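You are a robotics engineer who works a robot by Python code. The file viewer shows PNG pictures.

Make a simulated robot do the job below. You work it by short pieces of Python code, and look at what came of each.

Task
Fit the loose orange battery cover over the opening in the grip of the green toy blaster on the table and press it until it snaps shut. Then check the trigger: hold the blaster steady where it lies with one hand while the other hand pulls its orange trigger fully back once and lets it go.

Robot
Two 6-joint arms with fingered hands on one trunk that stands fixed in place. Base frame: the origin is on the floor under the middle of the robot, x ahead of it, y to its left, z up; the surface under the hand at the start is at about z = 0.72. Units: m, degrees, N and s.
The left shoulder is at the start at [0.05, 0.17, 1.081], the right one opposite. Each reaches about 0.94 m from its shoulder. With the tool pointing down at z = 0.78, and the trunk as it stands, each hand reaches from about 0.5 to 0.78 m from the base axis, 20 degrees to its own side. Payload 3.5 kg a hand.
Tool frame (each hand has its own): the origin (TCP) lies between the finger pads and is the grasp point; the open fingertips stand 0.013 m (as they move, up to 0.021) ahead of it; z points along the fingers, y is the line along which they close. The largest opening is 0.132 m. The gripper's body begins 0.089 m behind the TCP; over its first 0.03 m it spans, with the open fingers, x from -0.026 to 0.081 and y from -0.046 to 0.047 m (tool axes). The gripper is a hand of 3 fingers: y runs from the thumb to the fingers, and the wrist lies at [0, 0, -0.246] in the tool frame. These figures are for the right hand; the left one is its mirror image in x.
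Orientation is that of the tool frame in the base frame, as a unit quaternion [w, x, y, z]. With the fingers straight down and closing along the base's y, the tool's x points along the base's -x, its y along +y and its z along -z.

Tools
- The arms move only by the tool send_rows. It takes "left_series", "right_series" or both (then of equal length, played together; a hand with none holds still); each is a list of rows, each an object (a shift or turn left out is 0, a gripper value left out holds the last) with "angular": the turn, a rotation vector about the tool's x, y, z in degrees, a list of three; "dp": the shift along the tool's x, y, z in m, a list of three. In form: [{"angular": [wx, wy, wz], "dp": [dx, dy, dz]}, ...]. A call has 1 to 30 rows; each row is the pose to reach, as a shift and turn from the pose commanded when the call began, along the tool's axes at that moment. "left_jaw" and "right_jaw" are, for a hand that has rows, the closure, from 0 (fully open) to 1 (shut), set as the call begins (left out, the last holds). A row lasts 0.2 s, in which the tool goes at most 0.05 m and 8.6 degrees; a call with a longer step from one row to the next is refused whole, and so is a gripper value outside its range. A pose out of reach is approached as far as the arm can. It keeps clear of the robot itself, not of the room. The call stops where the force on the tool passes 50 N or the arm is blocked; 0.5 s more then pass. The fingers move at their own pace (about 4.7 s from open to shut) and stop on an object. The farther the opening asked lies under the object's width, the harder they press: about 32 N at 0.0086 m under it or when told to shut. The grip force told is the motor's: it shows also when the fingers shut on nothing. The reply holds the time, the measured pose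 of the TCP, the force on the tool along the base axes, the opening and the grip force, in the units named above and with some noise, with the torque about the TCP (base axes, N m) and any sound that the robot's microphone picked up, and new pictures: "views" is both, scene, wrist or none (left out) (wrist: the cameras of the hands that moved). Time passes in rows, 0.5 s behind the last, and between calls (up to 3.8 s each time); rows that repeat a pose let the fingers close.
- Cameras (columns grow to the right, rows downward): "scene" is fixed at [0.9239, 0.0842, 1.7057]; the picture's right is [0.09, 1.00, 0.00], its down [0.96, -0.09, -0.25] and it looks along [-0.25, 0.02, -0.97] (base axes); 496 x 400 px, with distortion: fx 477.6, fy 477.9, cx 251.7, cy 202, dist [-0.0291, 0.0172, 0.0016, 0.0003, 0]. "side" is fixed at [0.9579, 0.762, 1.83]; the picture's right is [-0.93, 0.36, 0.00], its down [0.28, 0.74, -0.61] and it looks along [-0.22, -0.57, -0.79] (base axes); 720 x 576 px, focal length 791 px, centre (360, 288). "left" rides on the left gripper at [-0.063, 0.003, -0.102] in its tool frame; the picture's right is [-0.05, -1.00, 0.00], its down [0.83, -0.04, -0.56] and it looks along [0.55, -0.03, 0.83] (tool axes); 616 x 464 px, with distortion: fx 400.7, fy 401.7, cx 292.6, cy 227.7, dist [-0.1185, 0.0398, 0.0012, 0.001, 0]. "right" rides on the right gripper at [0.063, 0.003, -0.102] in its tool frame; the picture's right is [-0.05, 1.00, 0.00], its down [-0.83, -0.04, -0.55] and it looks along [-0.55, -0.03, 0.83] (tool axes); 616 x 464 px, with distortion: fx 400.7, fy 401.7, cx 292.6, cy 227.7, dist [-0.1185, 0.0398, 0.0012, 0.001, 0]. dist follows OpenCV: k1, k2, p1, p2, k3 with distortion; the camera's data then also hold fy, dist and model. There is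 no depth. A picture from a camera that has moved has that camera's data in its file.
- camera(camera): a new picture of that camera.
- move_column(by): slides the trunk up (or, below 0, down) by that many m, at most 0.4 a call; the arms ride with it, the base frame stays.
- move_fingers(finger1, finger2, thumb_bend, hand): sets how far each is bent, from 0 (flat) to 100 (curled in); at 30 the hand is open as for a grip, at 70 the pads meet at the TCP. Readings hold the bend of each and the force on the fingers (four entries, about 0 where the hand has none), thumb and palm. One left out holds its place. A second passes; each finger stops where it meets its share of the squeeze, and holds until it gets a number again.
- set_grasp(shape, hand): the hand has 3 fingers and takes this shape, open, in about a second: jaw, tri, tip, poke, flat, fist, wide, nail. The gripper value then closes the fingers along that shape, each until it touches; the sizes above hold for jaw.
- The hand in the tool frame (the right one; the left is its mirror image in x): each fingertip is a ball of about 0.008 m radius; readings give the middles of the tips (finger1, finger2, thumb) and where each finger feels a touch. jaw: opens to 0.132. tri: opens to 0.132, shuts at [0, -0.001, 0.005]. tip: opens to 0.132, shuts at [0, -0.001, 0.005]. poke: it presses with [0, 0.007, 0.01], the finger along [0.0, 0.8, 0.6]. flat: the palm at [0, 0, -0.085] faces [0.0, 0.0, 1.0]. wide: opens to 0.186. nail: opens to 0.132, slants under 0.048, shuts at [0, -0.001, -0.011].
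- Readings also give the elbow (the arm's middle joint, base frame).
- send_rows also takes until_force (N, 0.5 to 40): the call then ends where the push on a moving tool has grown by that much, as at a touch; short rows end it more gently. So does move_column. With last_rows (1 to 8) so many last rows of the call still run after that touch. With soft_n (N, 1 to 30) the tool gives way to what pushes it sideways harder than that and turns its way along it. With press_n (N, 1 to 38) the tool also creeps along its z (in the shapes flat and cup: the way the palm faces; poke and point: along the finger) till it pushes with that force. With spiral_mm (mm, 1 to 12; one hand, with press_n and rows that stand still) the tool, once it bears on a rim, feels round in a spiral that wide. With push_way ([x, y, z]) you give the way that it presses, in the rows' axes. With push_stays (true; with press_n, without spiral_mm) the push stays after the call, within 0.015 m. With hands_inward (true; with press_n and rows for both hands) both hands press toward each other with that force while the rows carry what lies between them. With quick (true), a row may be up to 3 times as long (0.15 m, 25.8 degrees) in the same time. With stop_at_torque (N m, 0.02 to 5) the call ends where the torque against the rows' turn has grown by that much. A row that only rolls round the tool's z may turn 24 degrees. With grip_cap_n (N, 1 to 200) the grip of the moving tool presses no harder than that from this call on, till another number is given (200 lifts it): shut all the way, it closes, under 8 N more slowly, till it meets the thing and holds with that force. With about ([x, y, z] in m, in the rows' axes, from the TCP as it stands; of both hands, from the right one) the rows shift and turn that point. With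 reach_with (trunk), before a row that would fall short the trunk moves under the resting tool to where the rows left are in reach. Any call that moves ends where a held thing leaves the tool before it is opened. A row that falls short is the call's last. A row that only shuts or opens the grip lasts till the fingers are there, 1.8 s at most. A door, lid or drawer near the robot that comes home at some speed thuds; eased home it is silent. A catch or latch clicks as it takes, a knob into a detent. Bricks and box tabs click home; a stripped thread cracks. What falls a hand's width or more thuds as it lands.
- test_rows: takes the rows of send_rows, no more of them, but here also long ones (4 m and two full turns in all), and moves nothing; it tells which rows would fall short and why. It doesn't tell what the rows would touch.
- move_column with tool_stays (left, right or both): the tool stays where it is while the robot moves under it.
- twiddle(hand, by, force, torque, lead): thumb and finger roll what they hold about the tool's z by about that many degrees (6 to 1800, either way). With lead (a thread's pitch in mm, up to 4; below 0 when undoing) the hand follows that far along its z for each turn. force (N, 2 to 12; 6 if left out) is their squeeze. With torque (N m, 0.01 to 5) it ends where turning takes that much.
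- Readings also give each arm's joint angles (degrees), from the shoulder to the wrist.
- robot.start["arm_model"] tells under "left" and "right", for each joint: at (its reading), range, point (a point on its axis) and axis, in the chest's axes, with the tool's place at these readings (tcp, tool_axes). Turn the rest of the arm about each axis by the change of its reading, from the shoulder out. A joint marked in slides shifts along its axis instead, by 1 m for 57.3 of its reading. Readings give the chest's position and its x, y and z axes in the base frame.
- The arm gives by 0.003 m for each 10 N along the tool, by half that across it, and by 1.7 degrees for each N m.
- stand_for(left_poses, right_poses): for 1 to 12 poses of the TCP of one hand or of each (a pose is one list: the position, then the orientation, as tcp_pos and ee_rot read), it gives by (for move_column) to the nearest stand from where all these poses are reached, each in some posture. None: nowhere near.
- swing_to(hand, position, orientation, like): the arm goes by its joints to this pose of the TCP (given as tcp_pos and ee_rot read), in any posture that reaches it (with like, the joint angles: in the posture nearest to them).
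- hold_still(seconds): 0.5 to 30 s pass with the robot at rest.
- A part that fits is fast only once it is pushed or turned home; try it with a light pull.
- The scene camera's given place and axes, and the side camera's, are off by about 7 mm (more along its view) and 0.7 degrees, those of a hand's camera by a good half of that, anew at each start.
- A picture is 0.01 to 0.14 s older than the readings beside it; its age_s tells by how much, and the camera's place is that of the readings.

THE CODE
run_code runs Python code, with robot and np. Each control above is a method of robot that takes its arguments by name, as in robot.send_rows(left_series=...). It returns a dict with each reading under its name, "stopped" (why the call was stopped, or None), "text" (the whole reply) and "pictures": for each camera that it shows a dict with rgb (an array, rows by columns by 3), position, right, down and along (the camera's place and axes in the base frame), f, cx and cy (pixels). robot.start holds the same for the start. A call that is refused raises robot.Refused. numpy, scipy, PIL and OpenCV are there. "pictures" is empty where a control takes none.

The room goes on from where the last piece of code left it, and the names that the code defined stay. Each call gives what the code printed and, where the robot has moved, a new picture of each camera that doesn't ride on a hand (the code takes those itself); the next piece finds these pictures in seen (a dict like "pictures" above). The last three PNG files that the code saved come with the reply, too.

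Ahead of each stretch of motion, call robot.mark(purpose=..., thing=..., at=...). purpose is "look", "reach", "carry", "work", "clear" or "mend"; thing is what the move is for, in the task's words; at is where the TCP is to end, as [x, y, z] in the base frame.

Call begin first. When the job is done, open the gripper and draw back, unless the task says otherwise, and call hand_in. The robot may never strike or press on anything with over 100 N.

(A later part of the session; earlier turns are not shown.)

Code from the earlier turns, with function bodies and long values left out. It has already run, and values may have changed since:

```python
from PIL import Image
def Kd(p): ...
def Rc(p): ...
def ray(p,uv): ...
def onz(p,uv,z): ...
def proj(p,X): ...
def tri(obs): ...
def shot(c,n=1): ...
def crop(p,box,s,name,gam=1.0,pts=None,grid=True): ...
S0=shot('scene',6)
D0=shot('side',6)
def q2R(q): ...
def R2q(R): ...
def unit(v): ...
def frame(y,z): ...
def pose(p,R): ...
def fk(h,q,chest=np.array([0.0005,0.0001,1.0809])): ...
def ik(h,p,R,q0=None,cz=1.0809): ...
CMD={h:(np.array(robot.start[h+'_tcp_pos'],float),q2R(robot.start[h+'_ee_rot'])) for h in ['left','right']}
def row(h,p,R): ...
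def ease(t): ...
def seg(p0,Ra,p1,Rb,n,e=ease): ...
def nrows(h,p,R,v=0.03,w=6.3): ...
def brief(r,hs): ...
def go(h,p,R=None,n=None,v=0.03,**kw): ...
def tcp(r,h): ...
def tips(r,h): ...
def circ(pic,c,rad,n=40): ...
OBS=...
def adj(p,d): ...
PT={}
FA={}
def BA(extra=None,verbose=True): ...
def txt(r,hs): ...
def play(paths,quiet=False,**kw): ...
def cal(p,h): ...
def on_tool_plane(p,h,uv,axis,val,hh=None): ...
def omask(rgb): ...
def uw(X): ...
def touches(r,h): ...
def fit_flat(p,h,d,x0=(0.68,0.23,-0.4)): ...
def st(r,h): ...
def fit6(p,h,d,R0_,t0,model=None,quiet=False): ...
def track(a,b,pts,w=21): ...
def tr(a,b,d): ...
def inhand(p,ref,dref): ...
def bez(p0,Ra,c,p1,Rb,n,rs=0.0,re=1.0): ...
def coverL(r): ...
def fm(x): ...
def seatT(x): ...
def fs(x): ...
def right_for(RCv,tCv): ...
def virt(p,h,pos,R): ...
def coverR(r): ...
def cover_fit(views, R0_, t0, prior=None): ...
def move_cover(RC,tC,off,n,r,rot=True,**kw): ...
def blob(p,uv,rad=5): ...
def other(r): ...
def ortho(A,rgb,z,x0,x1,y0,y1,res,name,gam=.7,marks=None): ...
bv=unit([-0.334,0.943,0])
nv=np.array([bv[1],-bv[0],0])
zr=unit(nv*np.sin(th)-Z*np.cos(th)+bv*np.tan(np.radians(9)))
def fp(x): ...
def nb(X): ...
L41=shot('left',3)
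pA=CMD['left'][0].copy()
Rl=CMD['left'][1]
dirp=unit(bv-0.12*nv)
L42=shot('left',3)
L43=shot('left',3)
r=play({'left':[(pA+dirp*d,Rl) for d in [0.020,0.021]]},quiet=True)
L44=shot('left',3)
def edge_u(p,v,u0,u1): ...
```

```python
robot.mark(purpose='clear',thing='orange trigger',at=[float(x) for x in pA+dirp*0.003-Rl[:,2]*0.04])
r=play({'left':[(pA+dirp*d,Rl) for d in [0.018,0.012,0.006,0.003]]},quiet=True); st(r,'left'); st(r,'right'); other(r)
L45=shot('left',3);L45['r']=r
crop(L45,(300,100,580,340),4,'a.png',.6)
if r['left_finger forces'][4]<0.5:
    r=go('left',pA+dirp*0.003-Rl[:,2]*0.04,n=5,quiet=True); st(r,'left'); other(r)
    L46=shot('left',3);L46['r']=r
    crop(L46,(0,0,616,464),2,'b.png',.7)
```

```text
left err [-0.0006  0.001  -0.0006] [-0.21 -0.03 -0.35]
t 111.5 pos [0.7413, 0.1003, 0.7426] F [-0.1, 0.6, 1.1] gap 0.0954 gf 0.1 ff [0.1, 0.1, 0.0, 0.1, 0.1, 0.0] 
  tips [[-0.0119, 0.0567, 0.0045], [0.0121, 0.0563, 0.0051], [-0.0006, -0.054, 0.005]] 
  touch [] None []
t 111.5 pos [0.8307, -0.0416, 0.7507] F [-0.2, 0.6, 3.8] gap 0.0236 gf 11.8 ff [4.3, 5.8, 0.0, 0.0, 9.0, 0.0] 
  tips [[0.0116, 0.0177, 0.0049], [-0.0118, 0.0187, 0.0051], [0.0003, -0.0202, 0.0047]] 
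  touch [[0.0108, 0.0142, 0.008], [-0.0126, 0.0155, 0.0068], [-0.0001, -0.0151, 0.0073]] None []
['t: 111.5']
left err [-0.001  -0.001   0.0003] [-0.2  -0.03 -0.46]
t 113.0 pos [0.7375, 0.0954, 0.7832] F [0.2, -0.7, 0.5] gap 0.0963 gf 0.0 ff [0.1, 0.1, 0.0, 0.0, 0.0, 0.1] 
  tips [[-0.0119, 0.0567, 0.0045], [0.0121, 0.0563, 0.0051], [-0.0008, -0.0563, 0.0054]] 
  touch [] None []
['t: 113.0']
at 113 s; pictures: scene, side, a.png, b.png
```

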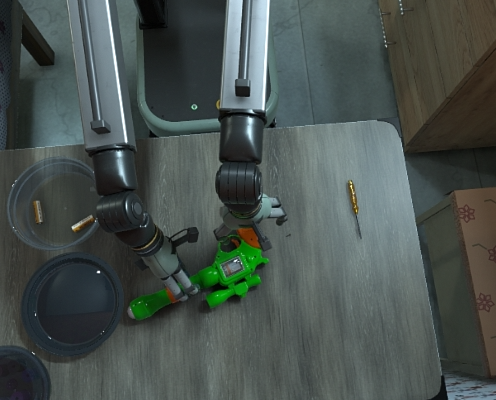

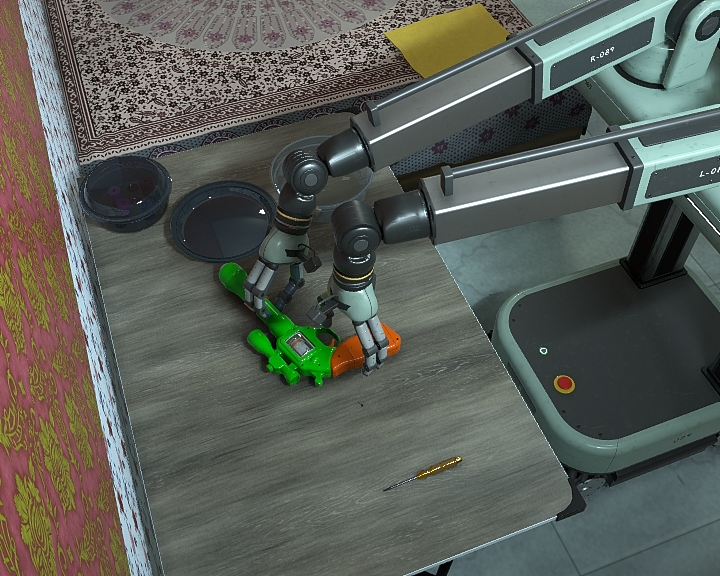

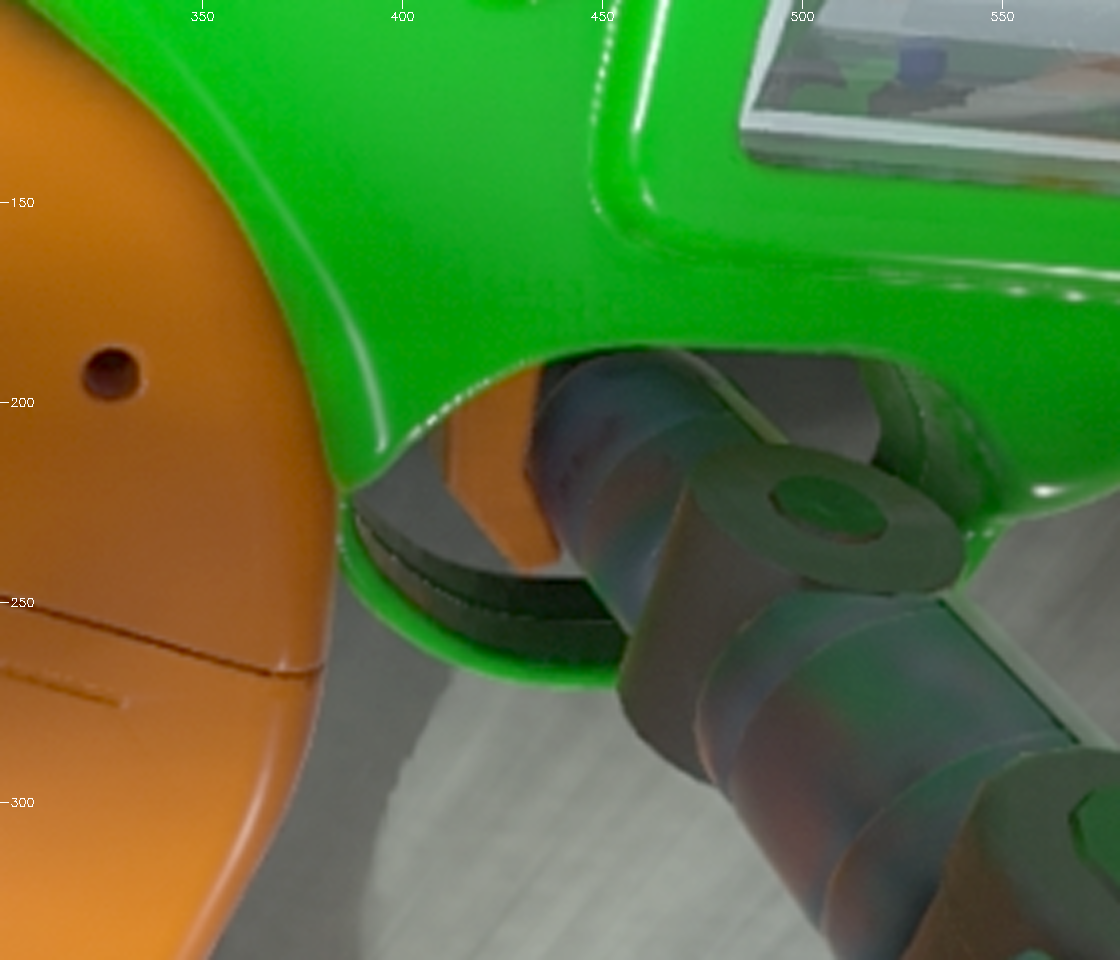

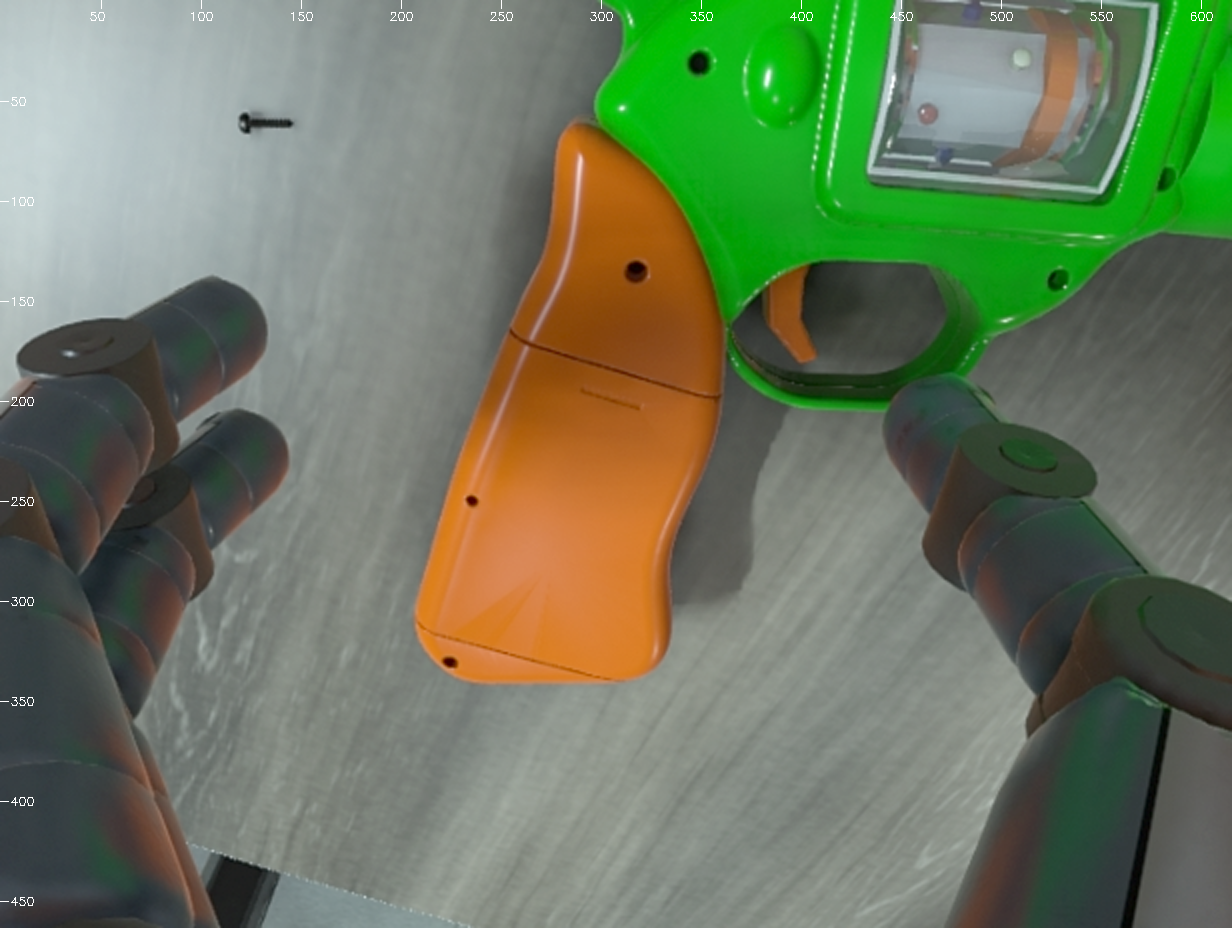

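```python
CMD['left']=tcp(r,'left');CMD['right']=tcp(r,'right')
pr,Rr=CMD['right']; pl,Rl=CMD['left']
endR=pr-zr*0.13+[-0.03,-0.02,0.02]; endL=pl+[-0.06,0.12,0.11]
robot.mark(purpose='clear',thing='green toy blaster',at=[float(x) for x in endR])
PR=[(pr-zr*d,Rr) for d in [0,0,0.001,0.004]]+bez(pr-zr*0.006,Rr,pr-zr*0.09,endR,Rr,10)
PL=bez(pl,Rl,pl+[0,0.02,0.07],endL,Rl,14)
r=play({'left':PL,'right':PR},quiet=True,right_jaw=0.55); st(r,'left'); st(r,'right'); other(r)
SE=shot('scene',4);DE=shot('side',4)
crop(DE,(200,240,480,510),4,'a.png',.8)
Image.fromarray(np.hstack([S0['rgb'],SE['rgb']])).resize((1488,600)).save('b.png')
for k in ['hole_butt','hole_top','hole_g','hole_g2','screwhead']:
    print(k,(onz(FA['D0'],blob(DE,OBS['D0'][k],3),PT[k][2])-onz(FA['D0'],blob(D0,OBS['D0'][k],3),PT[k][2]))*1000)
```

```text
left err [0.0008 0.0024 0.0001] [0. 0. 0.]
right err [ 0.0003 -0.0006  0.0008] [-0.02 -0.07 -0.18]
t 116.1 pos [0.6783, 0.2178, 0.8933] F [-0.5, -0.3, 0.5] gap 0.0963 gf 0.1 ff [0.0, 0.1, 0.0, 0.0, 0.0, 0.0] 
  tips [[-0.0119, 0.0567, 0.0045], [0.0121, 0.0563, 0.0051], [-0.0008, -0.0563, 0.0054]] 
  touch [] None []
t 116.1 pos [0.7474, -0.103, 0.8827] F [-0.7, -0.9, -0.4] gap 0.0593 gf 0.0 ff [0.1, 0.0, 0.0, 0.0, 0.0, 0.1] 
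  tips [[0.0118, 0.0382, 0.0053], [-0.0122, 0.0375, 0.0059], [0.0003, -0.0391, 0.0037]] 
  touch [] None []
['t: 116.1']
hole_butt [0.7381 4.6118 0.    ]
hole_top [0.5982 1.6662 0.    ]
hole_g [0.5568 1.8747 0.    ]
hole_g2 [0.1128 0.8672 0.    ]
screwhead [ 0.0147 -0.1412  0.    ]
at 116 s; pictures: scene, side, a.png, b.png
```

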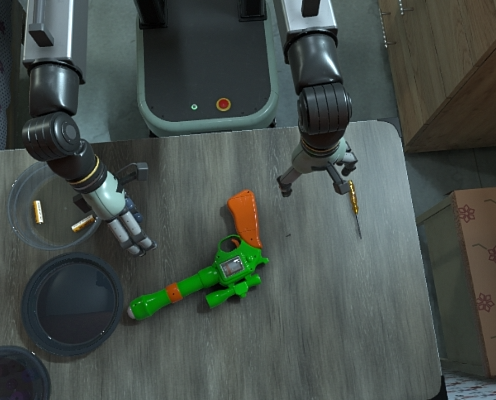

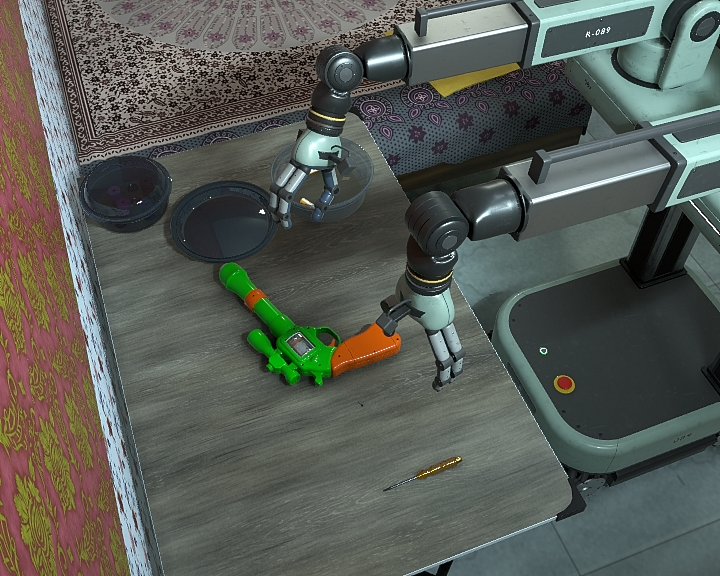

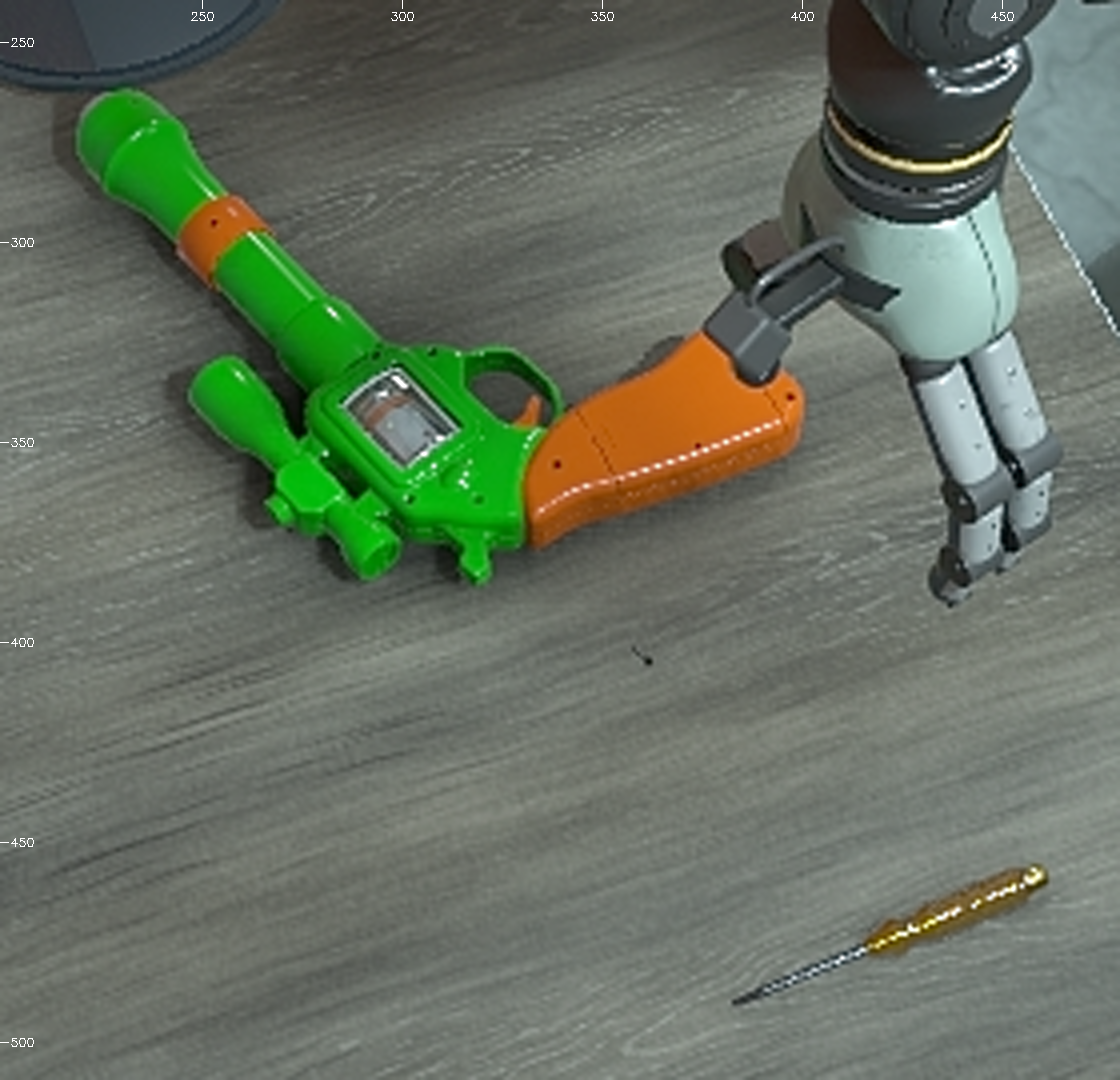

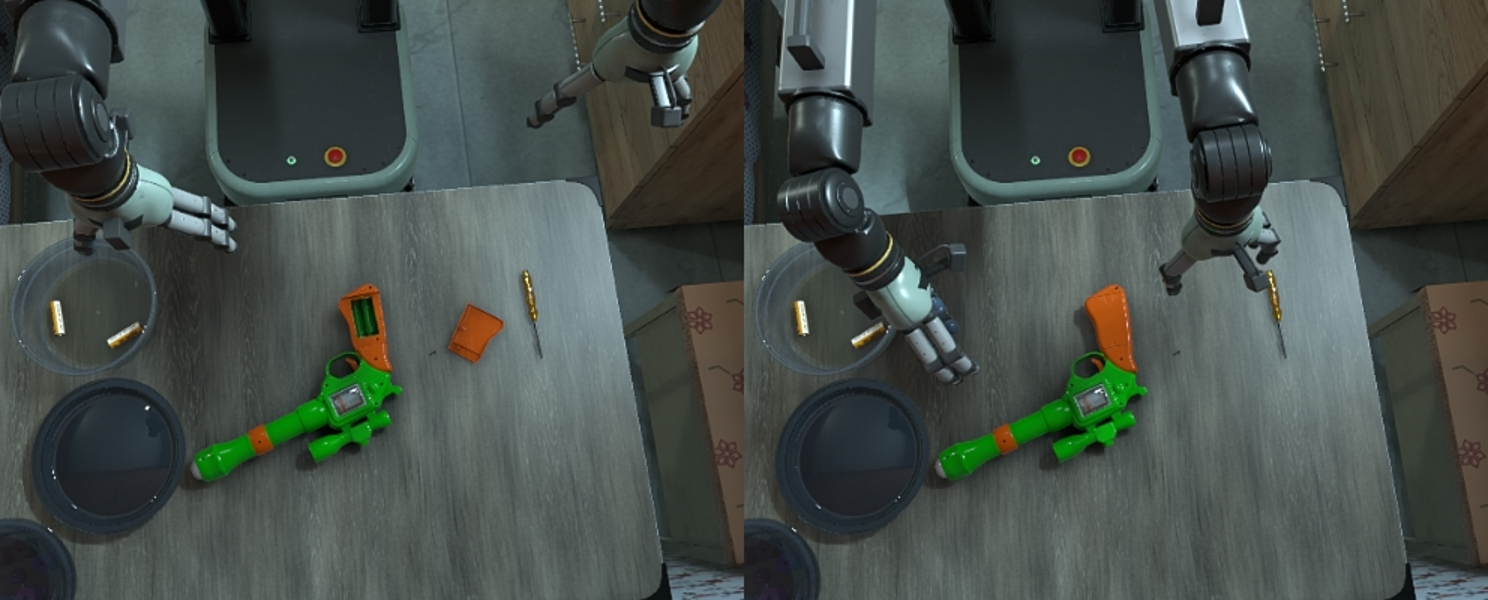

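Request:
hand_in()

```text
Handed in.
```

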